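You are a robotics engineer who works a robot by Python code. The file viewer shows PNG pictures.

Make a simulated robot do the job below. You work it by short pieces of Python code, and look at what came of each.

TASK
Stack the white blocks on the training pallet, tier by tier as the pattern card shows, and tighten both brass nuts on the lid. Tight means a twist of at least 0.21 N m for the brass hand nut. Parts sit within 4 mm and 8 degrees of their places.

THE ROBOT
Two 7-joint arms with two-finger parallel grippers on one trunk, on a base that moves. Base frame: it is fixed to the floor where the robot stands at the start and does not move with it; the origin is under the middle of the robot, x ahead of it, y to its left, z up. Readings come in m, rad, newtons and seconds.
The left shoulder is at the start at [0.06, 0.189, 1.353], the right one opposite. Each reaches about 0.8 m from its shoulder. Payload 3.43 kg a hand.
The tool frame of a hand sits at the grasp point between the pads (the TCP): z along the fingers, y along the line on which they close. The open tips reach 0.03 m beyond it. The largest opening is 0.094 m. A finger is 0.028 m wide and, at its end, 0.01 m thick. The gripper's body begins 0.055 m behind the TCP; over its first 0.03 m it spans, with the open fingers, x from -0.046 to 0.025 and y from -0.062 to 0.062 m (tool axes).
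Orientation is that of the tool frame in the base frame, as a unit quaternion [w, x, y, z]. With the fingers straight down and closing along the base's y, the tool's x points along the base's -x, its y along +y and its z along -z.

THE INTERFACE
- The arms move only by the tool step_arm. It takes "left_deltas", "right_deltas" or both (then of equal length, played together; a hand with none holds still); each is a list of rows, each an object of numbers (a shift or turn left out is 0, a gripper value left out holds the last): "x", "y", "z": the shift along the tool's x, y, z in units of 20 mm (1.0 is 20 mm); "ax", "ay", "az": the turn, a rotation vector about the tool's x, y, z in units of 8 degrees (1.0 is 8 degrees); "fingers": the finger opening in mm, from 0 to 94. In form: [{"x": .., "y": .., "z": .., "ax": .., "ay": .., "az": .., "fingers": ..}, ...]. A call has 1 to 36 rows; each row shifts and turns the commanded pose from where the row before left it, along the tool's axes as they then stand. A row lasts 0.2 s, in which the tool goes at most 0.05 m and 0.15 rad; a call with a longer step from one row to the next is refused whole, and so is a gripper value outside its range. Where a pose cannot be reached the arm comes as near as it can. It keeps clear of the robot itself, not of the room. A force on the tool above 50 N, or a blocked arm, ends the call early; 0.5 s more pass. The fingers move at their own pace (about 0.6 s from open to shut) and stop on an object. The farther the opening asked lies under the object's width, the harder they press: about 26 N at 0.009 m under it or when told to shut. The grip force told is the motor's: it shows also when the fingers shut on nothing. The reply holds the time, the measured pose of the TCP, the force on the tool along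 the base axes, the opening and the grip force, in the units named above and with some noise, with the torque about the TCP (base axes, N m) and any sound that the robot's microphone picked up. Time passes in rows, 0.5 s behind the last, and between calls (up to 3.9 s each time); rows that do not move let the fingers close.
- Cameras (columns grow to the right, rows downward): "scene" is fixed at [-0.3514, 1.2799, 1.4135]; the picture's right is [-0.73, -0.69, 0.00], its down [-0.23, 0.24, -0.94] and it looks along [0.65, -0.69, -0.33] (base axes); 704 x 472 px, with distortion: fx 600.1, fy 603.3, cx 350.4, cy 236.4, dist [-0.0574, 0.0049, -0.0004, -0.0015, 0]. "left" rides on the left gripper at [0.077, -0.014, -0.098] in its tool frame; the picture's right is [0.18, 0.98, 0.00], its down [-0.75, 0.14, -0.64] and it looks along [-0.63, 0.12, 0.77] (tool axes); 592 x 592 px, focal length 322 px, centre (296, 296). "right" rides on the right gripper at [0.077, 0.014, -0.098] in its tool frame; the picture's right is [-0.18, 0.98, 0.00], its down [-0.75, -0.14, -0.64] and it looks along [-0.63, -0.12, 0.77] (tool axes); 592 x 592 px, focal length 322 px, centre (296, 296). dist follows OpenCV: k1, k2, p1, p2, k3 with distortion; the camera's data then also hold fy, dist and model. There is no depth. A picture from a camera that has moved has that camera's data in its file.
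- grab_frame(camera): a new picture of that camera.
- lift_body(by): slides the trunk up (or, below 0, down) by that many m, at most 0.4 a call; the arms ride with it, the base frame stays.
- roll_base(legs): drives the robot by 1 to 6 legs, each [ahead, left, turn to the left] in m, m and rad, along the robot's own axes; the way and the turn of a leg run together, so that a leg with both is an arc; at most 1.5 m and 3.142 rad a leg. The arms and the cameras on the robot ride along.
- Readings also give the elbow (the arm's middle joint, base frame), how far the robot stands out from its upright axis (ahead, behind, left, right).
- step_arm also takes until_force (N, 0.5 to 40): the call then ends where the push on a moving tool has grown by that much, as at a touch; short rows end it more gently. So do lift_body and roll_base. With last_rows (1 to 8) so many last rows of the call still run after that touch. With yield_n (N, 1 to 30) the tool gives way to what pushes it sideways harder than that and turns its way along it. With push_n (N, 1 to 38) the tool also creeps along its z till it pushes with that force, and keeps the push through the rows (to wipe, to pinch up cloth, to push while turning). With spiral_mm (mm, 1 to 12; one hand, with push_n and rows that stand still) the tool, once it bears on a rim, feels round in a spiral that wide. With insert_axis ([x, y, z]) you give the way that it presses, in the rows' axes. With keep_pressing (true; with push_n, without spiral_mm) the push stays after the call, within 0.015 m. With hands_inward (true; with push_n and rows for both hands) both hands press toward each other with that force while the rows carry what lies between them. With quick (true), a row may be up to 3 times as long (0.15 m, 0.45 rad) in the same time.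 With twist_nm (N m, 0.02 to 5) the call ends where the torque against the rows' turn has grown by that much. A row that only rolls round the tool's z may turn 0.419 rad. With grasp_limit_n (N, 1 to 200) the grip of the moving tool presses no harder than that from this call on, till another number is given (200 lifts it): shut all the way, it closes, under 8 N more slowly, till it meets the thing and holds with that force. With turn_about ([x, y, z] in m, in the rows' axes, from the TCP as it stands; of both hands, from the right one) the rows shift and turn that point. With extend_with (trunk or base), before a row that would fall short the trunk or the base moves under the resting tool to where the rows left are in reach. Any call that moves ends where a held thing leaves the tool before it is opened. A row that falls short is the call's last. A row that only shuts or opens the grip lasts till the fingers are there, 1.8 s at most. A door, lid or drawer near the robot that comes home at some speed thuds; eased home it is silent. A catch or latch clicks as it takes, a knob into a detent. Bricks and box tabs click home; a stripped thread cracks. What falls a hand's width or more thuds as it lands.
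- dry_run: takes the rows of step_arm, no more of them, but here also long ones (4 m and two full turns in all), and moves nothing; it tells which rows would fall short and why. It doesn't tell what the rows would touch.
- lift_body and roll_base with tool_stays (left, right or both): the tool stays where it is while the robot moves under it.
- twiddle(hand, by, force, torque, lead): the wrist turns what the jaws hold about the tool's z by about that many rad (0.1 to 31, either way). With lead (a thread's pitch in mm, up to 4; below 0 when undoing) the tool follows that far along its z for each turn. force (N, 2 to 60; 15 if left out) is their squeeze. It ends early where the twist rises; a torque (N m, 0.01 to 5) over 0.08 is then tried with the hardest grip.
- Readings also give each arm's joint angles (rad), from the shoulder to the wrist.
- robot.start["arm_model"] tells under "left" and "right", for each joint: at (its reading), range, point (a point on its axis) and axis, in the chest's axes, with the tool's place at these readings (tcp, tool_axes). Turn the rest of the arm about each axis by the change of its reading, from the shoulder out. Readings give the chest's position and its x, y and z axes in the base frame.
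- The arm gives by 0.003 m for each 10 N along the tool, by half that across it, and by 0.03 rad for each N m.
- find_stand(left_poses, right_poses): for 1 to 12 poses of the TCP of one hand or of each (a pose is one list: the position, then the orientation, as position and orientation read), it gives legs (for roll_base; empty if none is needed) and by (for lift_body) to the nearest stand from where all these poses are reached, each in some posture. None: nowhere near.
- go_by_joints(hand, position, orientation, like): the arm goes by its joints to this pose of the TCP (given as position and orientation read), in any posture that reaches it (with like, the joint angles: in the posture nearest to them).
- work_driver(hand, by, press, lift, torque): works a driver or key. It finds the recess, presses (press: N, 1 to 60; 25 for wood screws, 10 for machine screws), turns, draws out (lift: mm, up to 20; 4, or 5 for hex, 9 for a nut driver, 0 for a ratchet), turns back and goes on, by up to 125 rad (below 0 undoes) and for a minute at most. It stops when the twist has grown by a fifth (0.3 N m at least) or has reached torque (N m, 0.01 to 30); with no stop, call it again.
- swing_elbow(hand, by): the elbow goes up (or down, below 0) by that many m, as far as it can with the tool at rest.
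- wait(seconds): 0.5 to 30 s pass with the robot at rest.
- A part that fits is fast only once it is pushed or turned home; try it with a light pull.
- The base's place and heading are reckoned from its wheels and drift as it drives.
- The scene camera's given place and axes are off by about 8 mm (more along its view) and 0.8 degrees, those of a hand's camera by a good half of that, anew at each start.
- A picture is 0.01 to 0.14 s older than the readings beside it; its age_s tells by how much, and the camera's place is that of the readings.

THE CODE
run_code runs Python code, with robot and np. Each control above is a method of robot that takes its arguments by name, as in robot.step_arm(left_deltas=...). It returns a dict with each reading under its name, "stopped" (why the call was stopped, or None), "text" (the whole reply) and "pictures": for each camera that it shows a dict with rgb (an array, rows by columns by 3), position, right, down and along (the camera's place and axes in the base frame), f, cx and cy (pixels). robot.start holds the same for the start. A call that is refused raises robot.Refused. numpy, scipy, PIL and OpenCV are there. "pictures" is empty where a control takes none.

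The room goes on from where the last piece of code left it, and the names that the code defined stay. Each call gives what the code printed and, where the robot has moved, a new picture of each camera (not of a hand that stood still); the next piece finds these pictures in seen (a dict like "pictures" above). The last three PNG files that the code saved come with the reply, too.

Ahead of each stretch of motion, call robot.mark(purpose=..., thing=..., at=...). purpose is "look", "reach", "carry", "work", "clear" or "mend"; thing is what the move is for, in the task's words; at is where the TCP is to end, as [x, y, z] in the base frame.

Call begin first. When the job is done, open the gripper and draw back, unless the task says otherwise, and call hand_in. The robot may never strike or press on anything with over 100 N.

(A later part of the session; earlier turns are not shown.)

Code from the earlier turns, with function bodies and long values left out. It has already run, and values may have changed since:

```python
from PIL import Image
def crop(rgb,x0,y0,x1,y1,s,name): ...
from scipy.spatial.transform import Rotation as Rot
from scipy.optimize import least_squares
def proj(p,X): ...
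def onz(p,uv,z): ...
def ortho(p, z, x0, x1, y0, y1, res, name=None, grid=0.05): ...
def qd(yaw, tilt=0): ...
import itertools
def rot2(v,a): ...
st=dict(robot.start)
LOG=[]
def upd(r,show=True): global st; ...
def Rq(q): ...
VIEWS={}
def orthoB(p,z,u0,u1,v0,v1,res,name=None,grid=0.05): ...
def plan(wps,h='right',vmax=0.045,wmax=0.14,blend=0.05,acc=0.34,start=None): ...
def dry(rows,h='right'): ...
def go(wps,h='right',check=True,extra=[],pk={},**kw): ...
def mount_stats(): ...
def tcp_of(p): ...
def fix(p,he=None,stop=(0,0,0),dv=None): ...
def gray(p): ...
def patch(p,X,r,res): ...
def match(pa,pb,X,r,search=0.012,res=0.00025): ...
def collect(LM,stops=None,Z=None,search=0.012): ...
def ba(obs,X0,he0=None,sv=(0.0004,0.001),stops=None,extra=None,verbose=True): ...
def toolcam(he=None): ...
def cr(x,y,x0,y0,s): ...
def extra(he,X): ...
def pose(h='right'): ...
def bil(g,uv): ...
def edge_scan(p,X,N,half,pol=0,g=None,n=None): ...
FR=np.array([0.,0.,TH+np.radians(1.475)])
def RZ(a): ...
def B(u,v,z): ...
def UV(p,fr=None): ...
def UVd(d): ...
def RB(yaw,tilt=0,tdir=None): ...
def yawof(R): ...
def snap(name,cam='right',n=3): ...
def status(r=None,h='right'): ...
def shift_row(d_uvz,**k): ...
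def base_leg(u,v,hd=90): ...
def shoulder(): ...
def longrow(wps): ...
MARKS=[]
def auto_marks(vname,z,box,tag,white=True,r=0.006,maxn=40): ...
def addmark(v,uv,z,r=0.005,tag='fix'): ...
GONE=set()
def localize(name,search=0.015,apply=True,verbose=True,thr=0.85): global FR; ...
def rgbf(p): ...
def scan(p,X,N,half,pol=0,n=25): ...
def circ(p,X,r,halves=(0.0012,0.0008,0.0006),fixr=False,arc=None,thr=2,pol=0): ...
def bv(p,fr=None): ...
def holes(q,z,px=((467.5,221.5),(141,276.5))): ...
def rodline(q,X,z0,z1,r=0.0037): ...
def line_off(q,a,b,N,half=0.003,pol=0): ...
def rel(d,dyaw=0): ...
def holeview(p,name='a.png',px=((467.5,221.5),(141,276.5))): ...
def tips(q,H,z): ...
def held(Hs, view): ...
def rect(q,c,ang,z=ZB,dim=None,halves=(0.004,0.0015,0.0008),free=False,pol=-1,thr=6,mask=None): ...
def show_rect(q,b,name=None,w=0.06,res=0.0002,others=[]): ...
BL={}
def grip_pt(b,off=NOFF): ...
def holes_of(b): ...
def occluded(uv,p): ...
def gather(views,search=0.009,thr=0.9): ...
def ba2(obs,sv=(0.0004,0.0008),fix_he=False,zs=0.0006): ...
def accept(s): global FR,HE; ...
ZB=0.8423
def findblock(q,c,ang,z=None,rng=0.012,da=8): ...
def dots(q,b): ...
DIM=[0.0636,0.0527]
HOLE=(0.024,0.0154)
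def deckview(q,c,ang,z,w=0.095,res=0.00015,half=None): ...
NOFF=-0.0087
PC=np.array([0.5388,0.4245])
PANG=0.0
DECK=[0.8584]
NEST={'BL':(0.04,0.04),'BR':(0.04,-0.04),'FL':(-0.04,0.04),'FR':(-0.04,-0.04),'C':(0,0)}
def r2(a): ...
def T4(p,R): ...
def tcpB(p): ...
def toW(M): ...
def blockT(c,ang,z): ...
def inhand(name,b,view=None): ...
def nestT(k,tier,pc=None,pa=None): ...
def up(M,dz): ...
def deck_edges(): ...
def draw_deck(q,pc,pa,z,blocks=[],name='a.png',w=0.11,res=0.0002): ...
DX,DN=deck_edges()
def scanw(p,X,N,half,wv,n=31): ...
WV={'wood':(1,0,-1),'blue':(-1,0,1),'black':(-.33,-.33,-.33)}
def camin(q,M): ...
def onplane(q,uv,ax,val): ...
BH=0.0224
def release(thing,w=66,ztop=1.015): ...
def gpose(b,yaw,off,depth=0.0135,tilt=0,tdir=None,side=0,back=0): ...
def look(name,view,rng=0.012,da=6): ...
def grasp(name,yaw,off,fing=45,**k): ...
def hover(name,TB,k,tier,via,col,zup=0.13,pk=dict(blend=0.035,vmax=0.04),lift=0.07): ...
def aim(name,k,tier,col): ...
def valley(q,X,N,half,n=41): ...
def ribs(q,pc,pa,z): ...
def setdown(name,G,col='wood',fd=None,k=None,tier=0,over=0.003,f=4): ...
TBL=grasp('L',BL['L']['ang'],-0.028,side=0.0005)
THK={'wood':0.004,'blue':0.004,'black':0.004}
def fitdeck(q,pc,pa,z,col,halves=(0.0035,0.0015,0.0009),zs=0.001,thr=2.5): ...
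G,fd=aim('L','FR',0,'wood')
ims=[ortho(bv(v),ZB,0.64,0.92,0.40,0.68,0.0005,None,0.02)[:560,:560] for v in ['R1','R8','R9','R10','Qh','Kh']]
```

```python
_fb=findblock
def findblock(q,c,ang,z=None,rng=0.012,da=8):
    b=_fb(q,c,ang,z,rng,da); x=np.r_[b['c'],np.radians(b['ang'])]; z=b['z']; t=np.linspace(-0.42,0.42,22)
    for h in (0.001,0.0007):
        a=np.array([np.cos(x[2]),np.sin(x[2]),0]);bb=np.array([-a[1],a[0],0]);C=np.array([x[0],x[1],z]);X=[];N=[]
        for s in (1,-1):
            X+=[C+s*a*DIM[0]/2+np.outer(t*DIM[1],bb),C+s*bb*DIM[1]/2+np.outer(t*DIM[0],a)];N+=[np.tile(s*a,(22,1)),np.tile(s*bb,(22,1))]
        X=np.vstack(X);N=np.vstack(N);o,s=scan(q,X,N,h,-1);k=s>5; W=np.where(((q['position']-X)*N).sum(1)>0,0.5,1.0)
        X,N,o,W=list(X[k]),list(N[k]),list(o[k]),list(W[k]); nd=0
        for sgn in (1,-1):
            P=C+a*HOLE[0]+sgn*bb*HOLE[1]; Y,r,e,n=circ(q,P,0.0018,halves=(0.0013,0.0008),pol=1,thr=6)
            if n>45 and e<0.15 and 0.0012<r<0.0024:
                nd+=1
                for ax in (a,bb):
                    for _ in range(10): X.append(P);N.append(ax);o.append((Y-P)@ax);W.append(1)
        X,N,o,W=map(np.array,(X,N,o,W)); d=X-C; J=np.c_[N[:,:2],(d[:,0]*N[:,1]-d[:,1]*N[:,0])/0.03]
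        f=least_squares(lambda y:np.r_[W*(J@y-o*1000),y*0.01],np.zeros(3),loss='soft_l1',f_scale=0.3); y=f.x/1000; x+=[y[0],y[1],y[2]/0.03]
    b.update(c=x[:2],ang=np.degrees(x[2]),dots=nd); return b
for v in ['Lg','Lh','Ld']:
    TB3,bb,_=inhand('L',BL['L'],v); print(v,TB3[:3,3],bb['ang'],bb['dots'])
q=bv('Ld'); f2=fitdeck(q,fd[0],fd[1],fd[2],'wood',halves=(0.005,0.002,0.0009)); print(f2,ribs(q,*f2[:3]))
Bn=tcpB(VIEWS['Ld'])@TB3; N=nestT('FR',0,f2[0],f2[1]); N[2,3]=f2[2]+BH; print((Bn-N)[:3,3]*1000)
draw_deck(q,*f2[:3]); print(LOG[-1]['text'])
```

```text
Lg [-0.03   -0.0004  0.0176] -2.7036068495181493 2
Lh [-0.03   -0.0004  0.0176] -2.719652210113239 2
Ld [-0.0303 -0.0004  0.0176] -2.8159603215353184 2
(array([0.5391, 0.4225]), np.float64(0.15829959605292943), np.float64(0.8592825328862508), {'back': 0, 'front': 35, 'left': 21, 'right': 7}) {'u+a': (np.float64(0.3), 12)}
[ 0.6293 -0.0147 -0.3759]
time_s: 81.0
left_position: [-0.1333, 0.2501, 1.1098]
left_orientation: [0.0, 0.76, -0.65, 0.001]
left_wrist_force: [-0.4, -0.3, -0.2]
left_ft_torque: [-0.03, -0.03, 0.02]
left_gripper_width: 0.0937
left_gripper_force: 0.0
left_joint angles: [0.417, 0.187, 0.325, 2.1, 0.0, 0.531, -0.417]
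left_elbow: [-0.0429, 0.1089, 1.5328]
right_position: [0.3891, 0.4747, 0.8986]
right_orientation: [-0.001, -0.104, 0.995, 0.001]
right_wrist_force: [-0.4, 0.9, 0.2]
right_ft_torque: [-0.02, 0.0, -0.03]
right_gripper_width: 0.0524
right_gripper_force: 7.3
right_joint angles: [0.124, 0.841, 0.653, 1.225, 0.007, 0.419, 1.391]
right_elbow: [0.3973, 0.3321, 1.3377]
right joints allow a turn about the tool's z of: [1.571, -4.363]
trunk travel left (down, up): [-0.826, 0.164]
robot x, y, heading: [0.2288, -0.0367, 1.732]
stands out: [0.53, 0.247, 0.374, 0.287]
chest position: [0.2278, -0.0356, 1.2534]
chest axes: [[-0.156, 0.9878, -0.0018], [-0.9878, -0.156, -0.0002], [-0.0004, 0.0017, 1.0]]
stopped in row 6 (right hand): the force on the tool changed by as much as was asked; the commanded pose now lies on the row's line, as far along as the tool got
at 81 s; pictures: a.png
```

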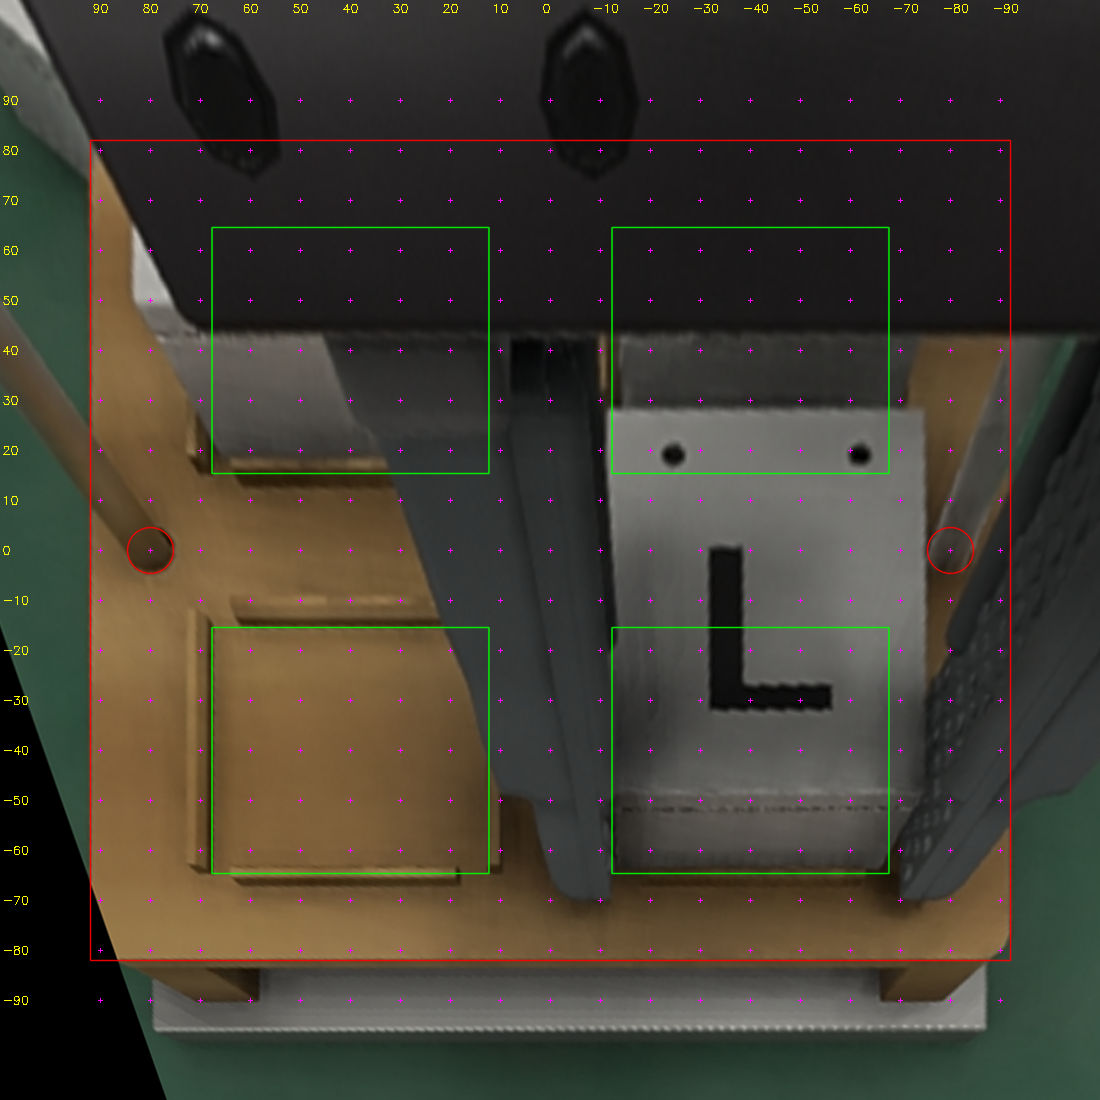

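```python
def setdown(name,G,col='wood',fd=None,k=None,tier=0,over=0.003,f=4):
    r=go([toW(up(G,0.006)),toW(up(G,-over))],pk=dict(vmax=0.005,acc=0.5,blend=0.002),until_force=f,extra=[{}])
    snap(name+'d'); TB3,bb,_=inhand(name,BL[name],name+'d'); q=bv(name+'d')
    Bn=tcpB(VIEWS[name+'d'])@TB3; pc=Bn[:2,3]-r2(fd[1])@(np.array(NEST[k])+[-NOFF,0])
    f2=fitdeck(q,pc,fd[1],Bn[2,3]-BH,col,halves=(0.003,0.0015,0.0009),zs=0.002); N=nestT(k,tier,f2[0],f2[1]); N[2,3]=f2[2]+BH
    e=(Bn-N)[:3,3]*1000; print('   seated: off mm',e.round(1),'deg %.1f'%(np.degrees(np.arctan2(Bn[1,0],Bn[0,0]))-f2[1]),'in hand',TB3[:3,3],f2[3],ribs(q,*f2[:3]))
    crop(q['rgb'],150,100,430,360,3,'b.png')
    return abs(e[2])<1.7 and abs(e[:2]).max()<2.0
q=bv('Ld')
for z in (0.22,0.25,0.28): print(z,'base',onz(q,[(20,106),(80,94),(130,84)],z)[:,:2].round(3).tolist(),'shelf',onz(q,[(20,126),(200,88),(440,30)],z)[:,:2].round(3).tolist())
print('wheel',onz(q,[(183,67)],0.07))
crop(q['rgb'],0,0,300,170,4,'a.png')
c=release('white block L'); R=pose()[1]
r=go([(B(c[0],c[1],0.99),R),(B(0.60,0.36,1.02),RB(30),64)],pk=dict(blend=0.025))
```

```text
0.22 base [[0.41, -0.2], [0.415, -0.062], [0.418, 0.049]] shelf [[0.444, -0.228], [0.451, 0.186], [0.447, 0.658]]
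0.25 base [[0.41, -0.177], [0.414, -0.044], [0.417, 0.062]] shelf [[0.442, -0.204], [0.449, 0.194], [0.446, 0.648]]
0.28 base [[0.409, -0.154], [0.413, -0.026], [0.416, 0.076]] shelf [[0.44, -0.179], [0.447, 0.203], [0.444, 0.638]]
wheel [0.414  0.1208 0.07  ]
t 84.0 stop: None | uvz [0.6    0.3608 1.0198] yaw 29.89 zax [-0.0017 -0.001  -1.    ] w 0.0641 gf 0.1 F [-0.3 -0.  -0.8] T [ 0.02  0.08 -0.01]
   q [0.41, 0.59, 0.564, 1.337, 0.005, 0.651, 0.586] base [ 0.2169 -0.0853] hd 87.61 chest z 1.2534
   rows 8 miss mm [-0.   0.8 -0.2] deg 0.16
at 84 s; pictures: scene, right, a.png
```

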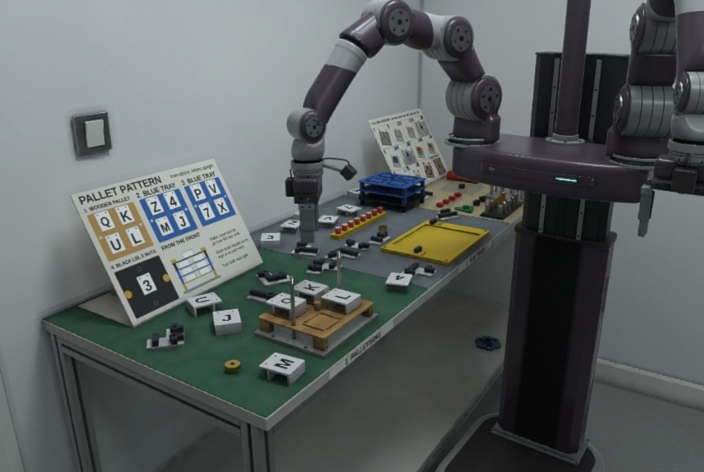

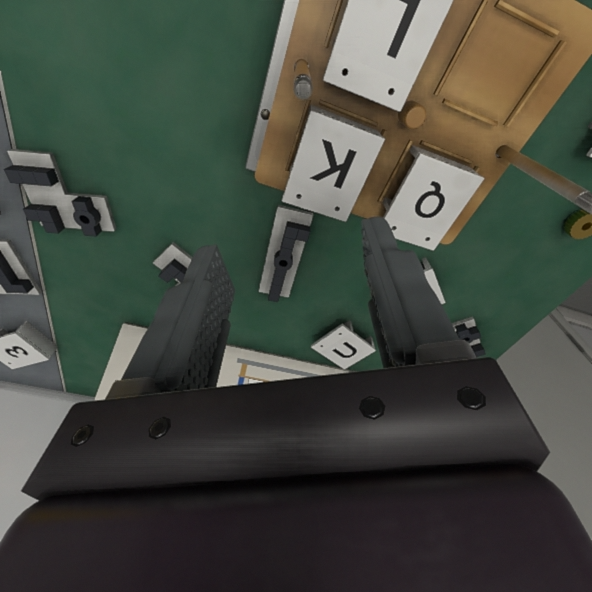

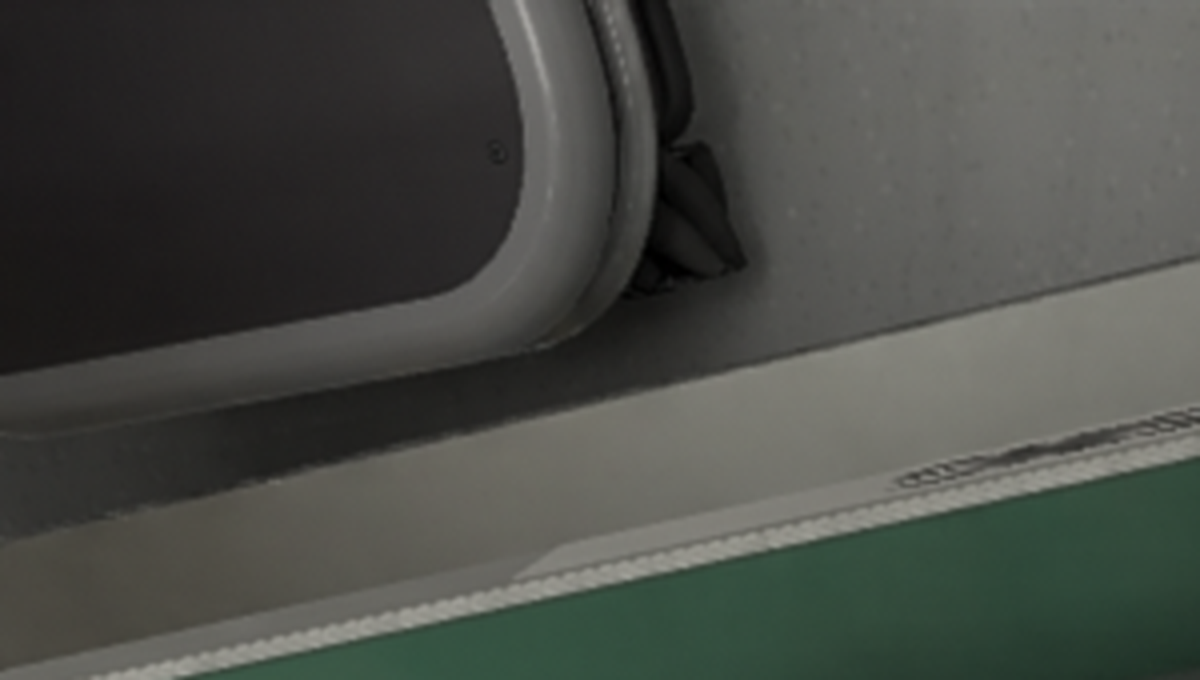

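```python
def drive(u,v,hd=None):
    b=st['robot x, y, heading']; d=B(u,v,0)[:2]-np.array(b[:2]); c,s=np.cos(b[2]),np.sin(b[2]); d=np.array([c*d[0]+s*d[1],-s*d[0]+c*d[1]])
    th=0 if hd is None else FR[2]+np.radians(hd)-b[2]
    if abs(th)>1e-4: d=np.linalg.solve(np.array([[np.sin(th),np.cos(th)-1],[1-np.cos(th),np.sin(th)]])/th,d)
    return upd(robot.roll_base(legs=[[float(d[0]),float(d[1]),float(th)]]))
snap('A1'); q=bv('A1')
BL['U']=findblock(q,(0.797,0.492),-114); print(BL['U'])
BL['J']=findblock(bv('Kh'),(0.695,0.525),-41); print(BL['J'])
yU=BL['U']['ang']+180
robot.mark(purpose='reach',thing='white block U',at=list(gpose(BL['U'],yU,-0.021)[0]))
r=drive(0.213,0.11)
snap('A2'); localize('A2')
P,RU=gpose(BL['U'],yU,-0.021,back=0.06); c=UV(pose()[0])
if not r['stopped']:
    r=go([(B(0.75,0.52,1.0),RB(58)),(P,RU)],pk=dict(blend=0.04))
    look('U','U1')
```

```text
{'c': array([0.8004, 0.4935]), 'ang': np.float64(-114.98391829082584), 'dim': array([0.0636, 0.0527]), 'n': array([19,  0,  0, 16]), 'err': 0.11761727258470923, 'z': 0.8423, 'score': 88, 'dots': 1}
{'c': array([0.7   , 0.5258]), 'ang': np.float64(-41.18960194254464), 'dim': array([0.0636, 0.0527]), 'n': array([14, 10, 12, 13]), 'err': 0.33018841680039257, 'z': 0.8423, 'score': 88, 'dots': 2}
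t 86.1 stop: None | uvz [0.5991 0.5568 1.0174] yaw 29.68 zax [-0.0048 -0.0041 -1.    ] w 0.0641 gf 0.0 F [-0.4 -0.1 -0.1] T [-0.02  0.    0.03]
   q [0.41, 0.593, 0.564, 1.335, 0.005, 0.653, 0.588] base [0.2151 0.1102] hd 87.15 chest z 1.2553
loc A2 n 3 / 3 rms mm 0.60 dth 0.81 shift mm [0.7 2.9] at [0.73 0.58] span [0.08 0.09]
t 88.7 stop: None | uvz [0.8055 0.5106 0.9199] yaw 65.10 zax [-0.0004  0.006  -1.    ] w 0.0641 gf 0.0 F [-0.2 -0.4  0.4] T [-0.01  0.02  0.01]
   q [0.806, 1.23, 0.304, 0.759, 0.007, 0.845, -0.44] base [0.2077 0.1146] hd 86.34 chest z 1.2532
   rows 8 miss mm [-3.7 -1.9  1.1] deg 0.36
U moved mm [-5.  -1.7] {'c': array([0.7954, 0.4918]), 'ang': np.float64(-115.44749948822741), 'dim': array([0.0636, 0.0527]), 'n': array([ 0, 22, 22,  0]), 'err': 0.08156872441778415, 'z': 0.8423, 'score': 88, 'dots': 2}
at 89 s; pictures: scene, right, left, a.png
```

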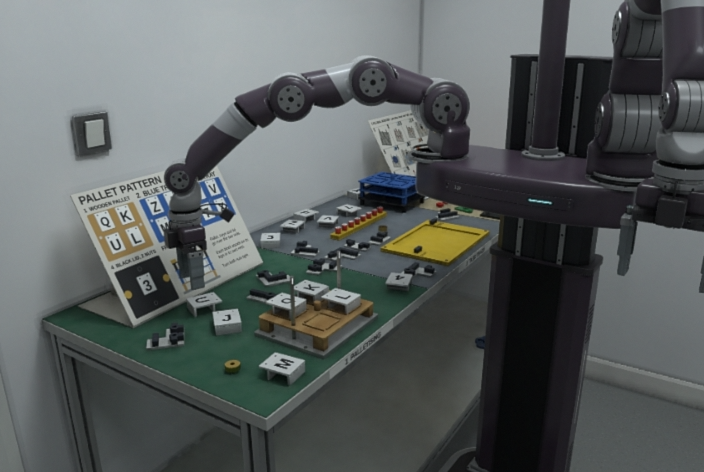

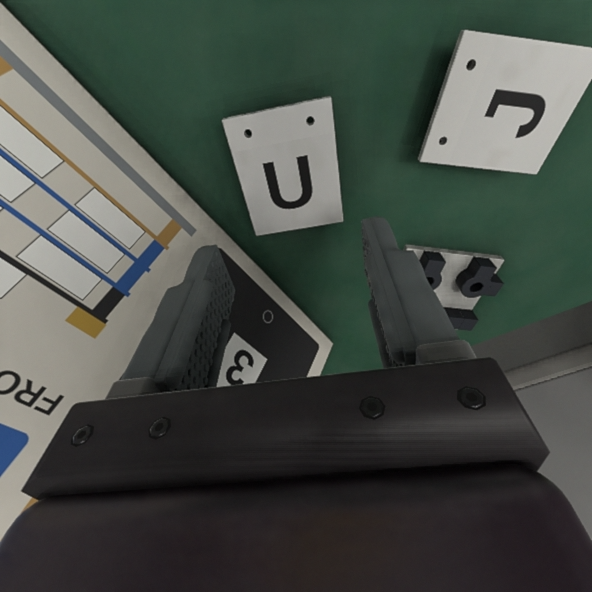

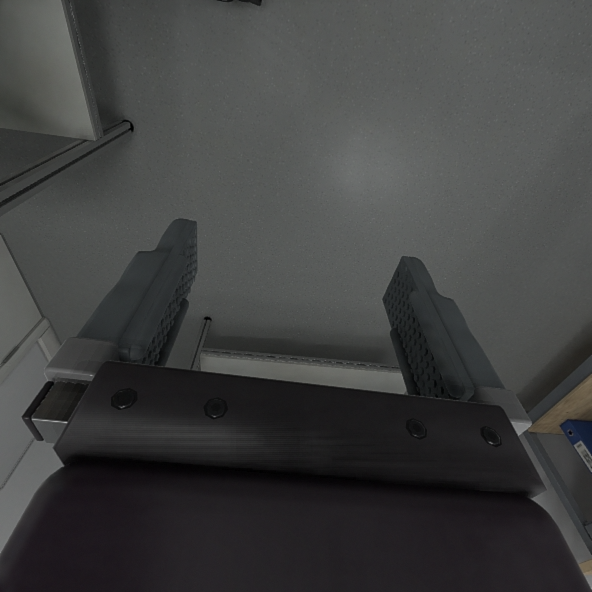

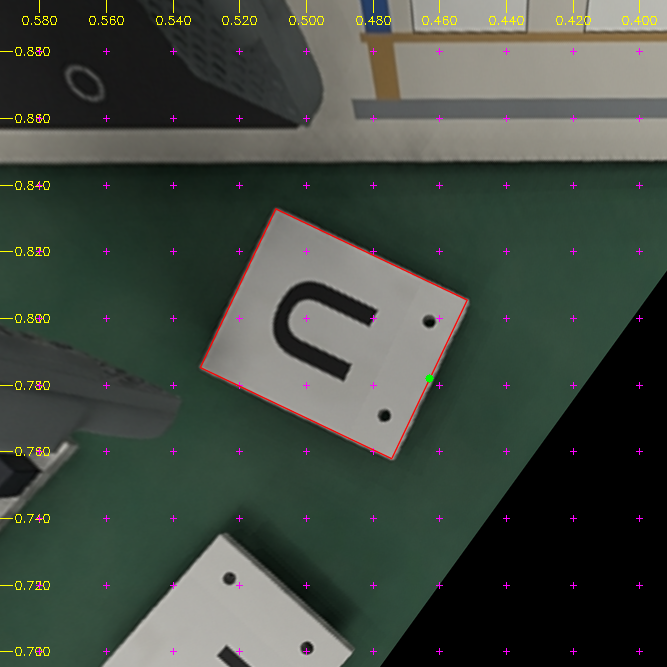

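```python
def localize(name,search=0.015,apply=True,verbose=True,thr=0.85,sth=0.3,fr0=None):
    global FR
    p=VIEWS[name]
    if fr0 is not None: p['FR']=fr0.copy()
    q=bv(p); A=[];Bq=[];Q={}
    for v,X,r,tag in MARKS:
        if tag in GONE or v==name: continue
        uv=proj(q,X)[0]
        if (X-q['position'])@q['along']<0.05 or uv.min()<8 or uv.max()>584 or occluded(uv,q): continue
        if v not in Q: Q[v]=bv(v)
        Y,sc=match(Q[v],q,X,r,search,res=0.0004)
        if Y is not None and sc>thr: A.append(X[:2]);Bq.append(Y[:2])
    A=np.array(A);Bq=np.array(Bq)
    if len(A)<3: print('too few',len(A)); return None
    def fit(i):
        a=A[i]-A[i].mean(0);b=Bq[i]-Bq[i].mean(0)
        th=(a[:,0]*b[:,1]-a[:,1]*b[:,0]).sum()/((a*b).sum()+(0.0012/np.radians(sth))**2)
        R=r2(np.degrees(th)); t=Bq[i].mean(0)-R@A[i].mean(0); return th,t,np.linalg.norm(A@R.T+t-Bq,axis=1)
    best=None
    for i in itertools.combinations(range(len(A)),2):
        th,t,e=fit(list(i)); sc=np.clip(1-(e/0.003)**2,0,1).sum()
        if abs(th)<0.04 and (best is None or sc>best[0]): best=(sc,np.where(e<0.003)[0])
    i=best[1]; th,t,e=fit(i)
    if verbose: print('loc',name,'n',len(i),'/',len(A),'rms mm %.2f'%(1000*np.sqrt((e[i]**2).mean())),'dth %.2f'%np.degrees(th),'shift mm',((Bq[i]-A[i]).mean(0)*1000).round(1),'span',np.ptp(A[i],axis=0).round(2))
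    fr=p['FR']; new=np.r_[fr[:2]+RZ(fr[2]).apply([t[0],t[1],0])[:2],fr[2]+th]
    if apply and len(i)>=3: p['FR']=new.copy(); FR=new.copy()
    return new
FRA=VIEWS['A1']['FR'].copy()
for uv in [(283,263),(86,218)]: addmark('A1',uv,0.8368,0.006)
for uv in [(259,292),(289,297),(152,262),(115,229),(170,244)]: addmark('A1',uv,0.8245)
addmark('A1',(344,350),ZB,0.015,'U')
for uv in [(470,335),(500,352),(528,284)]: addmark('Kh',uv,ZB,0.005,'J')
localize('A2',fr0=FRA); localize('U1',fr0=FRA)
b=findblock(bv('U1'),BL['U']['c'],BL['U']['ang']); BL['U']=b; print(b)
BL['J']=findblock(bv('U1'),BL['J']['c'],-41); print(BL['J'])
TBU=grasp('U',b['ang']+180,-0.021)
```

```text
loc A2 n 7 / 8 rms mm 1.36 dth -0.15 shift mm [-0.2  2.2] span [0.11 0.26]
loc U1 n 4 / 4 rms mm 1.27 dth -0.14 shift mm [-3.8  3.3] span [0.11 0.04]
{'c': array([0.8012, 0.4925]), 'ang': np.float64(-114.47701014040292), 'dim': array([0.0636, 0.0527]), 'n': array([ 0,  0, 22, 22]), 'err': 0.12110751419077632, 'z': 0.8423, 'score': 88, 'dots': 2}
{'c': array([0.6988, 0.5265]), 'ang': np.float64(-40.787688237302945), 'dim': array([0.0636, 0.0527]), 'n': array([22, 22,  0, 11]), 'err': 0.15863468878946269, 'z': 0.8423, 'score': 85, 'dots': 2}
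t 91.7 stop: None | uvz [0.8132 0.5131 0.8592] yaw 65.54 zax [-0.     -0.0059 -1.    ] w 0.0525 gf 8.3 F [ 0.8 -0.1  0.4] T [-0.04  0.05  0.03]
   q [0.801, 1.48, 0.213, 0.588, -0.005, 0.864, -0.419] base [0.22   0.1056] hd 87.28 chest z 1.2533
    ['right_mean force: [0.03, 0.08, 0.18]']
   rows 8 miss mm [3.3 1.5 0.4] deg 0.34
in hand [ 0.0234 -0.0002  0.017 ] [14 20 22  8] 81 turned -0.2
at 92 s; pictures: scene, right
```

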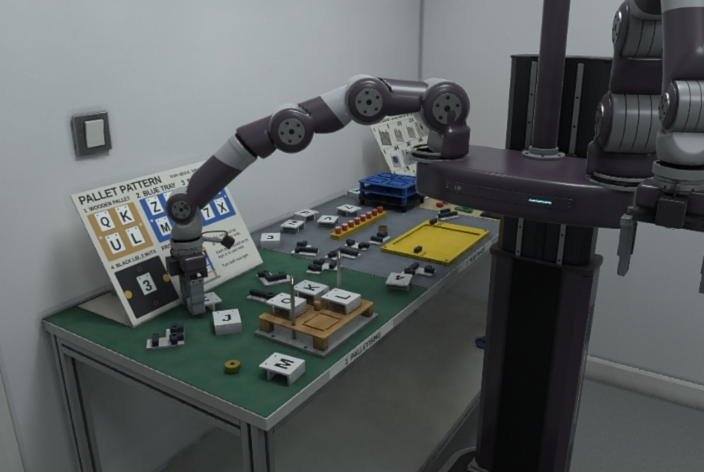

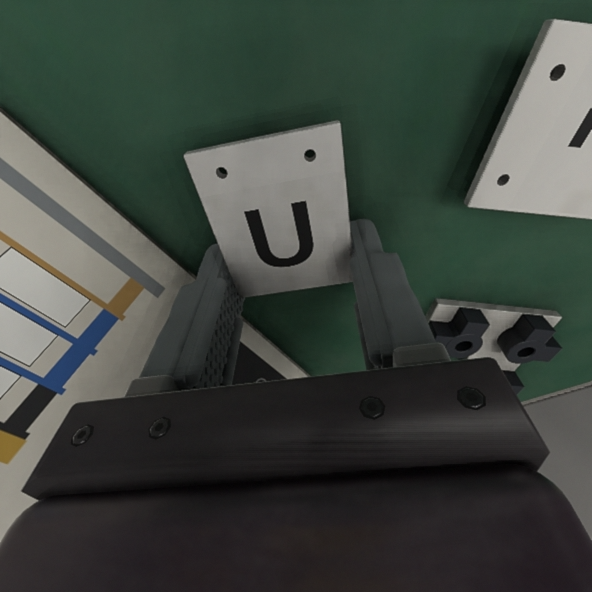

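```python
FR=(VIEWS['A2']['FR']+VIEWS['U1']['FR'])/2
def aim(name,k,tier,col):
    snap(name+'h'); TB2,bb,_=inhand(name,BL[name],name+'h'); q=bv(name+'h')
    fd=fitdeck(q,PC,PANG,DECK[tier],col,halves=(0.006,0.003,0.0015,0.0009),zs=0.0015); Bn=tcpB(VIEWS[name+'h'])@TB2; N=nestT(k,tier,fd[0],fd[1])
    N[2,3]=fd[2]+BH
    print('in hand',TB2[:3,3],bb['n'],bb['dots'],'deck',fd,'to go mm',((N-Bn)[:3,3]*1000).round(1),ribs(q,*fd[:3])); draw_deck(q,*fd[:3],res=0.00025)
    return N@np.linalg.inv(TB2),fd
G,fd=hover('U',TBU,'FL',0,[(B(0.68,0.50,1.025),RB(110))],'wood',zup=0.13,lift=0.05)
```

```text
t 97.0 stop: None | uvz [0.4818 0.4636 0.9114] yaw -179.89 zax [ 0.0105  0.0031 -0.9999] w 0.0525 gf 7.3 F [-0.8  0.2  0.6] T [-0.   -0.01 -0.02]
   q [0.192, 0.538, 0.883, 1.587, -0.073, 0.127, -1.74] base [0.2181 0.1061] hd 87.29 chest z 1.2543
   rows 21 miss mm [-2.1 -0.6 -1.1] deg 0.32
in hand [ 0.0236 -0.0002  0.017 ] [22 20  0 13] 2 deck (array([0.5399, 0.4224]), np.float64(0.18194644249804573), np.float64(0.8596988018717883), {'back': 0, 'front': 18, 'left': 23, 'right': 9}) to go mm [  2.8  -1.6 -12.5] {'v-b': (np.float64(-0.4), 20)}
at 97 s; pictures: scene, right, a.png
```

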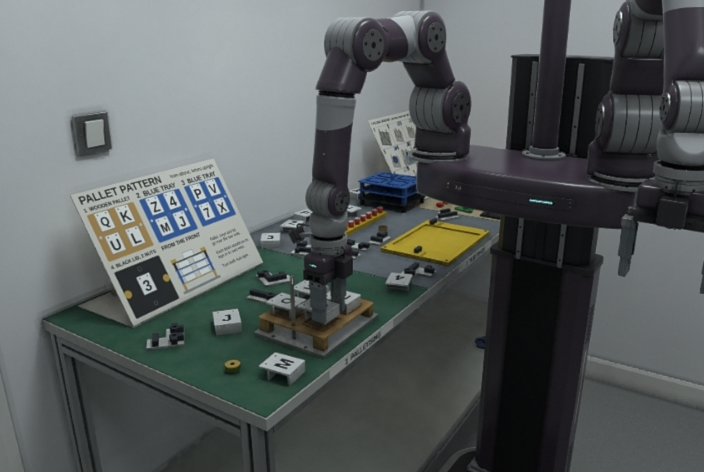

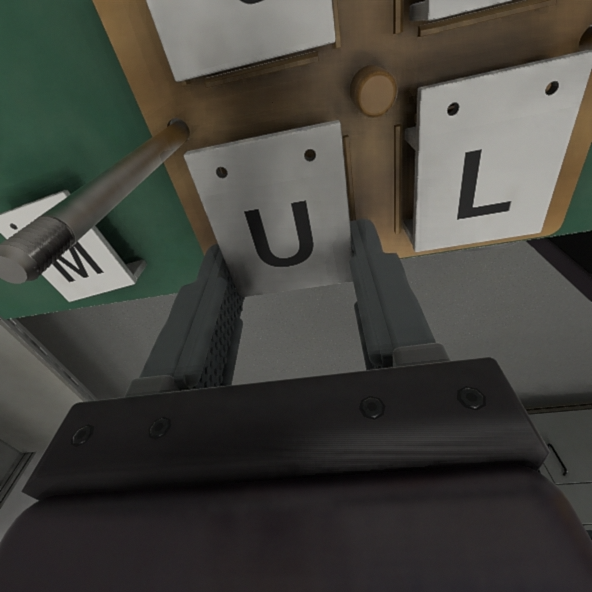

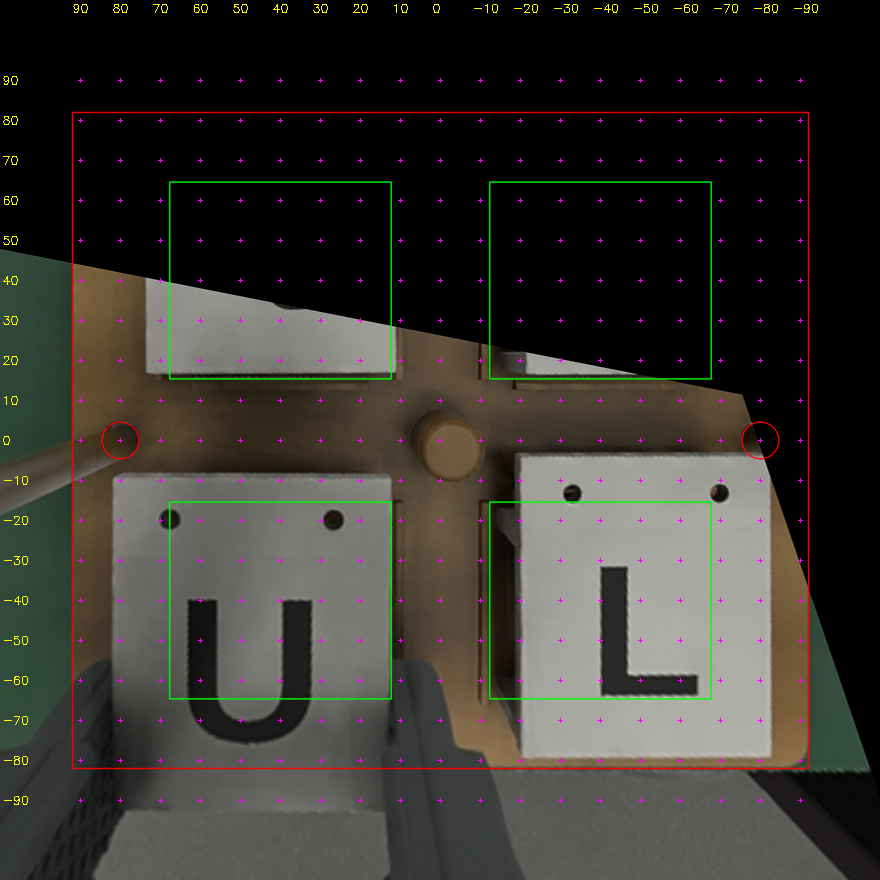

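```python
ok=setdown('U',G,'wood',fd,'FL',0)
BL['M']=findblock(bv('Uh'),onz(bv('Uh'),(72,250),ZB),2,rng=0.015); print('M',BL['M'])
if ok:
    c=release('white block U',w=64); R=pose()[1]
    r=go([(B(c[0],c[1],1.0),R),(B(0.54,0.40,1.03),RB(140),40)],pk=dict(blend=0.025))
    snap('T1'); q=bv('T1'); fd=fitdeck(q,PC,PANG,DECK[0],'wood',halves=(0.006,0.003,0.0015,0.0009)); print(fd)
    draw_deck(q,*fd[:3])
    def checktier(q,fd,names,tier):
        for n,k in names.items():
            N=nestT(k,tier,fd[0],fd[1]); b=findblock(q,N[:2,3],fd[1],z=fd[2]+BH,rng=0.006,da=4); print(n,k,'off mm',((b['c']-N[:2,3])*1000).round(1),'deg %.1f'%(b['ang']-fd[1]),b['n'],b['dots'],b['score'])
    checktier(q,fd,dict(Q='BL',K='BR',U='FL',L='FR'),0)
```

```text
t 98.5 stop: stopped in row 5 (right hand): the force on the tool changed by as much as was asked; the commanded pose now lies on the row's line, as far along as the tool got | uvz [0.4858 0.4628 0.8996] yaw -179.61 zax [ 0.0035  0.0039 -1.    ] w 0.0525 gf 7.7 F [-0.2  0.6 -0.7] T [ 0.02 -0.   -0.05]
   q [0.208, 0.586, 0.866, 1.578, -0.028, 0.108, -1.808] base [0.2182 0.1061] hd 87.29 chest z 1.2543
    ["stopped in row 5 (right hand): the force on the tool changed by as much as was asked; the commanded pose now lies on the row's line, as far along as the tool got"]
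   rows 6 miss mm [1.  1.  3.7] deg 0.16
   seated: off mm [1.4 1.6 2.3] deg 0.3 in hand [ 0.0229 -0.0007  0.017 ] {'back': 0, 'front': 14, 'left': 23, 'right': 5} {'u-a': (np.float64(0.8), 4), 'v-b': (np.float64(-0.4), 22)}
M {'c': array([0.4859, 0.6052]), 'ang': np.float64(6.75946400803661), 'dim': array([0.0636, 0.0527]), 'n': array([ 1,  1, 22, 15]), 'err': 0.08433800970713914, 'z': 0.8423, 'score': 74, 'dots': 1}
at 99 s; pictures: scene, right, b.png
```

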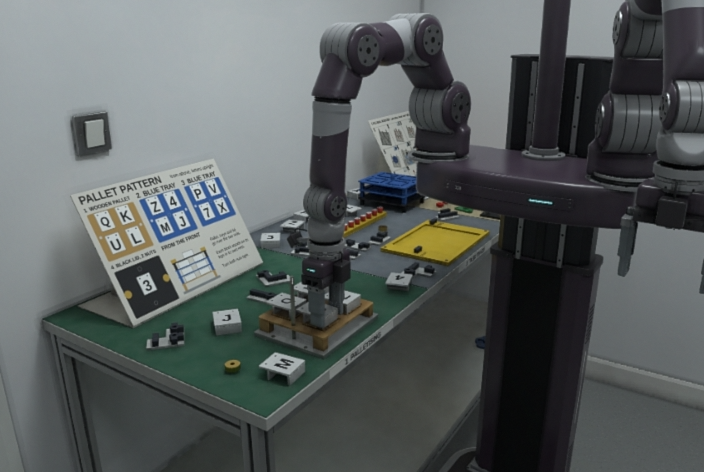

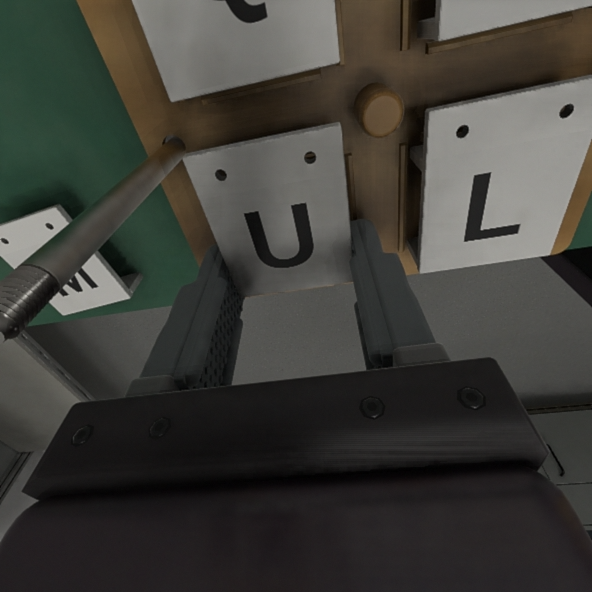

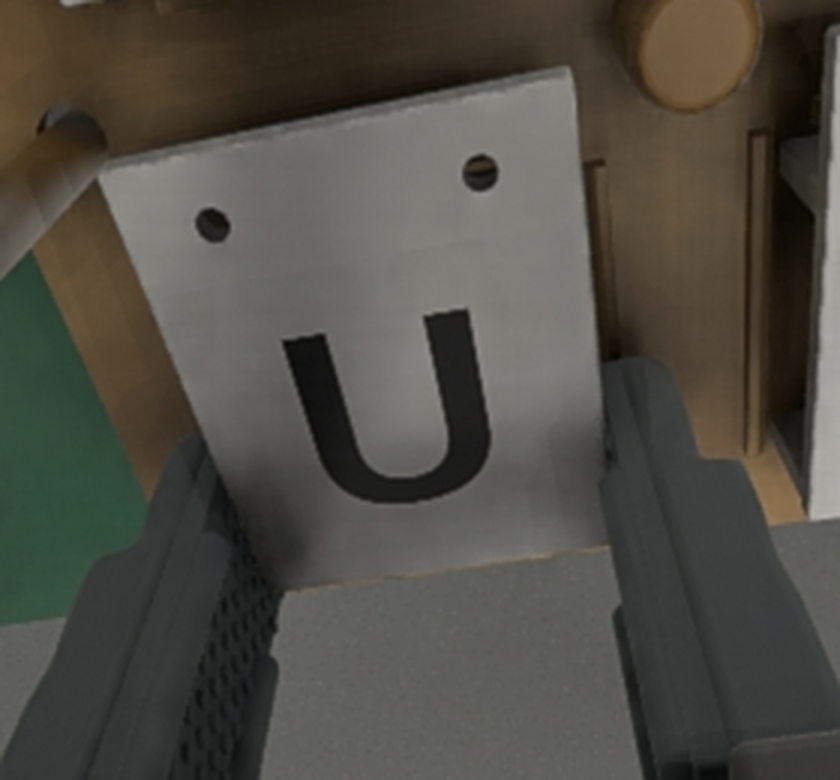

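```python
def pose6(q,M,halves=(0.002,0.001,0.0007),prior=(5,5,3,2,2,3)):
    """6-DOF fit of a block's top face from its edges and dots"""
    t=np.linspace(-0.42,0.42,22); X=[];N=[]
    for s in (1,-1):
        X+=[np.c_[np.full(22,s*DIM[0]/2),t*DIM[1],0*t],np.c_[t*DIM[0],np.full(22,s*DIM[1]/2),0*t]];N+=[np.tile([s,0,0.],(22,1)),np.tile([0,s,0.],(22,1))]
    X0=np.vstack(X);N0=np.vstack(N); tot=np.zeros(6)
    for h in halves:
        qb=camin(q,M); o,s=scan(qb,X0,N0,h,-1); near=((qb['position']-X0)*N0).sum(1)>0
        X=X0.copy(); X[near,2]-=0.0; k=(s>4); W=np.where(near,0.15,1.0)
        X,N,o,W=list(X[k]),list(N0[k]),list(o[k]),list(W[k]); nd=0
        for sgn in (1,-1):
            P=np.array([HOLE[0],sgn*HOLE[1],0]); Y,r,e,n=circ(qb,P,0.0018,halves=(0.0015,0.0008),pol=1,thr=5)
            if n>45 and e<0.15 and 0.0012<r<0.0024:
                nd+=1
                for ax in np.eye(3)[:2]:
                    for _ in range(8): X.append(P);N.append(ax);o.append((Y-P)@ax);W.append(1)
        X,N,o,W=map(np.array,(X,N,o,W)); v=X-qb['position']; Ne=N+np.c_[0*o,0*o,(v[:,:2]*N[:,:2]).sum(1)/-v[:,2]]
        J=np.c_[Ne*1.0,np.cross(X,Ne)*1000*np.pi/180]
        f=least_squares(lambda y:np.r_[W*(J@y-o*1000),(y+tot)/np.array(prior)*0.3],np.zeros(6),loss='cauchy',f_scale=0.25); y=f.x; tot+=y
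        M=M@T4(y[:3]/1000,Rot.from_rotvec(np.radians(y[3:])))
    return M,nd,int((abs(f.fun[:-6])<0.2).sum())
def desc(M): return (M[:3,3]*1000).round(1),Rot.from_matrix(M[:3,:3]).as_euler('xyz',degrees=True).round(2)
for v in ['Uh','Ud']:
    q=bv(v); MU,nd,n=pose6(q,tcpB(VIEWS[v])@TBU); print(v,'U',desc(MU),nd,n,'in hand',desc(np.linalg.inv(tcpB(VIEWS[v]))@MU))
    f2=fitdeck(q,fd[0],fd[1],fd[2],'wood',halves=(0.004,0.002,0.0009),zs=0.002); print(f2)
    N=nestT('FR',0,f2[0],f2[1]);N[2,3]=f2[2]+BH; ML,nd,n=pose6(q,N); print('  L',desc(ML),nd,n,'nest FL',nestT('FL',0,f2[0],f2[1])[:2,3],f2[2]+BH)
print('grasp',desc(np.linalg.inv(tcpB(VIEWS['Ug']))@pose6(bv('Ug'),tcpB(VIEWS['Ug'])@TBU)[0]))
draw_deck(bv('Ud'),*f2[:3],res=0.00018);
```

```text
Uh U (array([506.1, 463.7, 895.9]), array([-0.38, -1.02, -0.1 ])) 2 95 in hand (array([24.1,  0. , 15.7]), array([179.44,   0.41,   0.21]))
(array([0.5399, 0.4224]), np.float64(0.17727015687844852), np.float64(0.8597060155081319), {'back': 0, 'front': 18, 'left': 23, 'right': 9})
  L (array([508.3, 382.6, 883.2]), array([-0.02, -0.37,  0.4 ])) 2 116 nest FL [0.5085 0.4623] 0.8821060155081318
Ud U (array([509.7, 463. , 885.1]), array([-0.64, -2.19,  0.33])) 2 97 in hand (array([23.8,  0. , 14.6]), array([179.14,   1.99,   0.05]))
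(array([0.5387, 0.4222]), np.float64(0.20298924538040294), np.float64(0.8580695780987073), {'back': 0, 'front': 14, 'left': 23, 'right': 5})
  L (array([507.7, 382.5, 881.8]), array([ 0.04, -0.41,  0.37])) 2 111 nest FL [0.5073 0.4621] 0.8804695780987073
grasp (array([24. ,  0. , 15.7]), array([179.69,   0.34,   0.13]))
at 99 s; pictures: a.png
```

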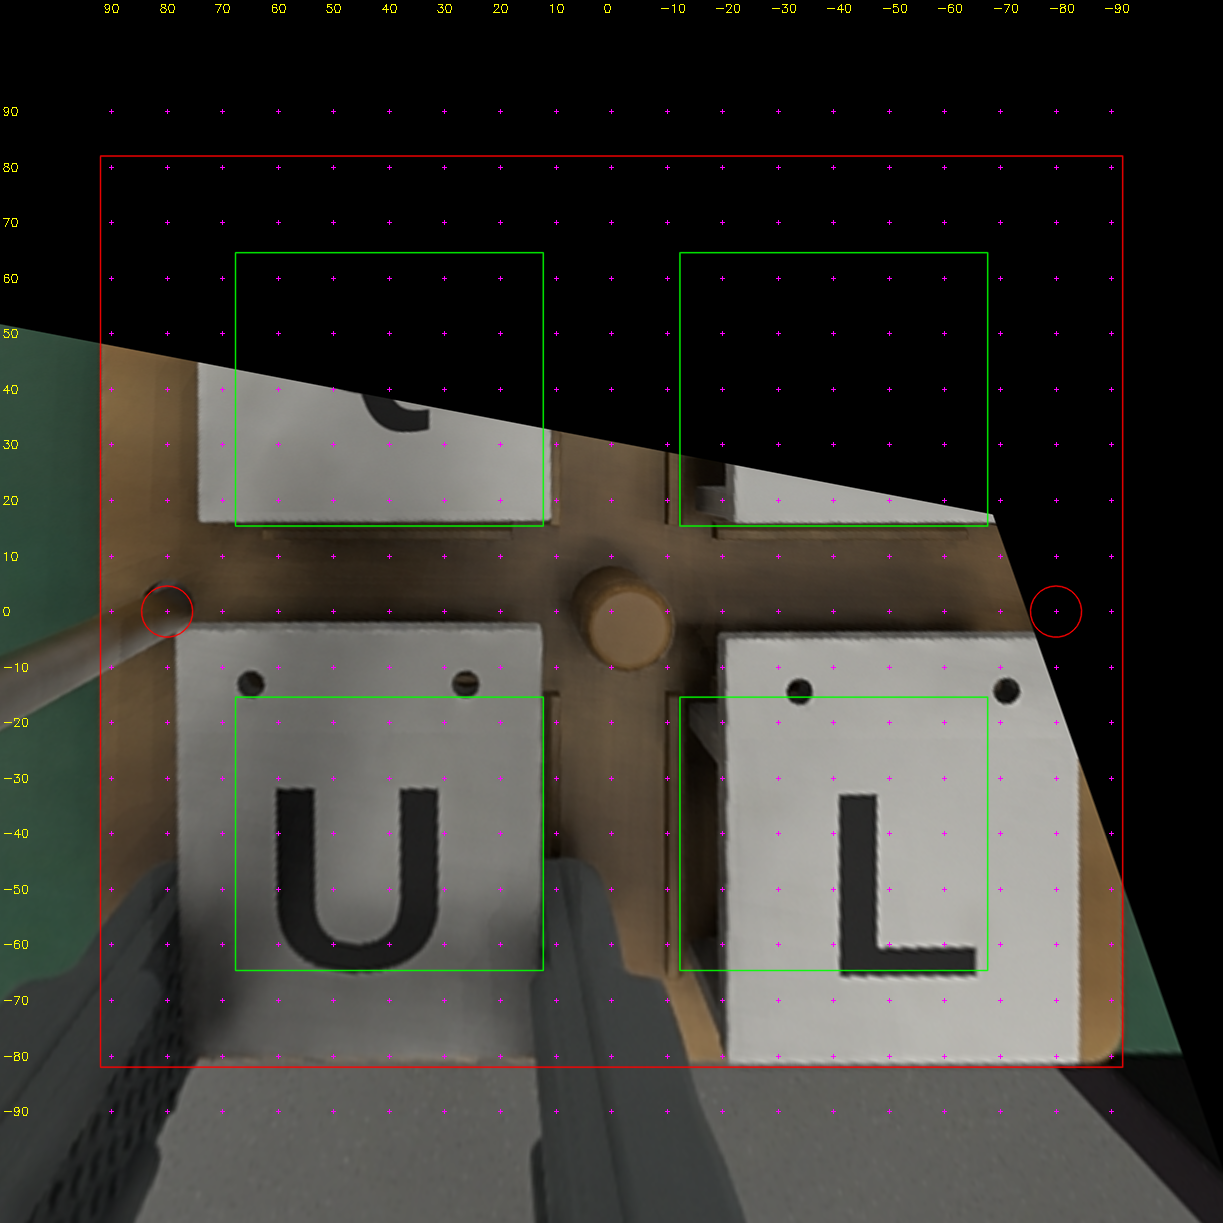

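```python
N=ML.copy(); N[:3,3]=[0.5073,0.4622,ML[2,3]]
TB6=np.linalg.inv(tcpB(VIEWS['Ud']))@MU
G=N@np.linalg.inv(TB6); print(desc(G),desc(tcpB(VIEWS['Ud'])))
robot.mark(purpose='mend',thing='white block U',at=list(toW(G)[0]))
r=go([toW(up(G,0.0045)),toW(up(G,-0.003))],pk=dict(vmax=0.003,wmax=0.02,acc=0.5,blend=0.001),until_force=4,extra=[{}])
snap('Ue'); q=bv('Ue'); MU,nd,n=pose6(q,tcpB(VIEWS['Ue'])@TB6); print('U',desc(MU),nd,n)
f2=fitdeck(q,f2[0],f2[1],f2[2],'wood',halves=(0.004,0.002,0.0009),zs=0.002); print(f2)
N=nestT('FR',0,f2[0],f2[1]);N[2,3]=f2[2]+BH; ML,nd,n=pose6(q,N); print('L',desc(ML),nd,n,'nest FL',nestT('FL',0,f2[0],f2[1])[:2,3],f2[2]+BH)
```

```text
(array([483.9, 461.8, 897. ]), array([-179.1 ,    1.58,    0.45])) (array([485.8, 462.8, 899.6]), array([-179.78,   -0.2 ,    0.38]))
t 100.2 stop: stopped in row 6 (right hand): the force on the tool changed by as much as was asked; the commanded pose now lies on the row's line, as far along as the tool got | uvz [0.4841 0.4619 0.8987] yaw -179.65 zax [-0.031   0.0164 -0.9994] w 0.0525 gf 7.6 F [ 0.6 -0.   0. ] T [-0.02  0.    0.05]
   q [0.227, 0.541, 0.955, 1.517, 0.271, 0.126, -2.121] base [0.2181 0.1061] hd 87.29 chest z 1.2543
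    ["stopped in row 6 (right hand): the force on the tool changed by as much as was asked; the commanded pose now lies on the row's line, as far along as the tool got"]
   rows 7 miss mm [0.2 0.1 4.7] deg 0.21
U (array([507.4, 462.3, 883.5]), array([-0.21, -0.57,  0.27])) 2 98
(array([0.5399, 0.4226]), np.float64(0.28066835570499804), np.float64(0.8595394582988681), {'back': 0, 'front': 2, 'left': 24, 'right': 3})
L (array([508.4, 382.9, 883.2]), array([-0.01, -0.48,  0.54])) 2 107 nest FL [0.5084 0.4624] 0.8819394582988681
at 100 s; pictures: scene
```

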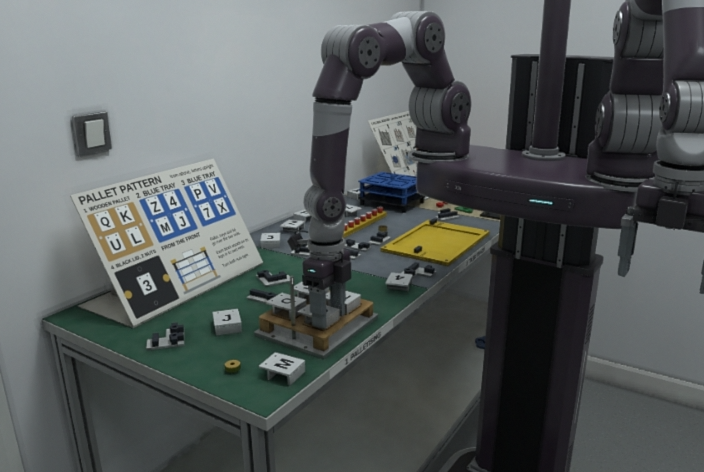

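```python
def checktier(q,fd,names,tier):
    for n,k in names.items():
        N=nestT(k,tier,fd[0],fd[1]); N[2,3]=fd[2]+BH; M,nd,cnt=pose6(q,N,halves=(0.003,0.0015,0.0008)); D=np.linalg.inv(N)@M; print(n,k,'off',*desc(D),'dots',nd,'pts',cnt)
c=release('white block U',w=64)
r=go([(B(c[0],c[1],1.0),RB(180)),(B(0.55,0.39,1.03),RB(135),40)],pk=dict(blend=0.025))
snap('T1'); q=bv('T1'); fd=fitdeck(q,PC,PANG,DECK[0],'wood',halves=(0.006,0.003,0.0015,0.0009)); print(fd)
draw_deck(q,*fd[:3]); checktier(q,fd,dict(Q='BL',K='BR',U='FL',L='FR'),0)
```

```text
t 103.2 stop: None | uvz [0.5505 0.3896 1.028 ] yaw 135.17 zax [ 0.0017 -0.0018 -1.    ] w 0.0405 gf 0.2 F [ 0.   0.5 -0.7] T [ 0.02 -0.01 -0.03]
   q [0.51, 0.12, 0.77, 1.967, -0.009, 0.284, -1.339] base [0.2181 0.1061] hd 87.29 chest z 1.2543
   rows 10 miss mm [ 0.5 -0.4 -2. ] deg 0.22
(array([0.5402, 0.4229]), np.float64(0.17817725877044271), np.float64(0.8576556304084011), {'back': 0, 'front': 31, 'left': 26, 'right': 38})
Q BL off [ 1.2 -1.5  2.5] [-0.49 -0.2   0.36] dots 2 pts 108
K BR off [ 1.  -1.3  2.5] [-0.32 -0.41  0.24] dots 2 pts 120
U FL off [-0.2 -1.2  2.3] [-0.18 -0.53 -0.16] dots 2 pts 115
L FR off [ 0.  -0.3  2. ] [-0.08 -0.38  0.24] dots 2 pts 105
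at 103 s; pictures: scene, right, a.png
```

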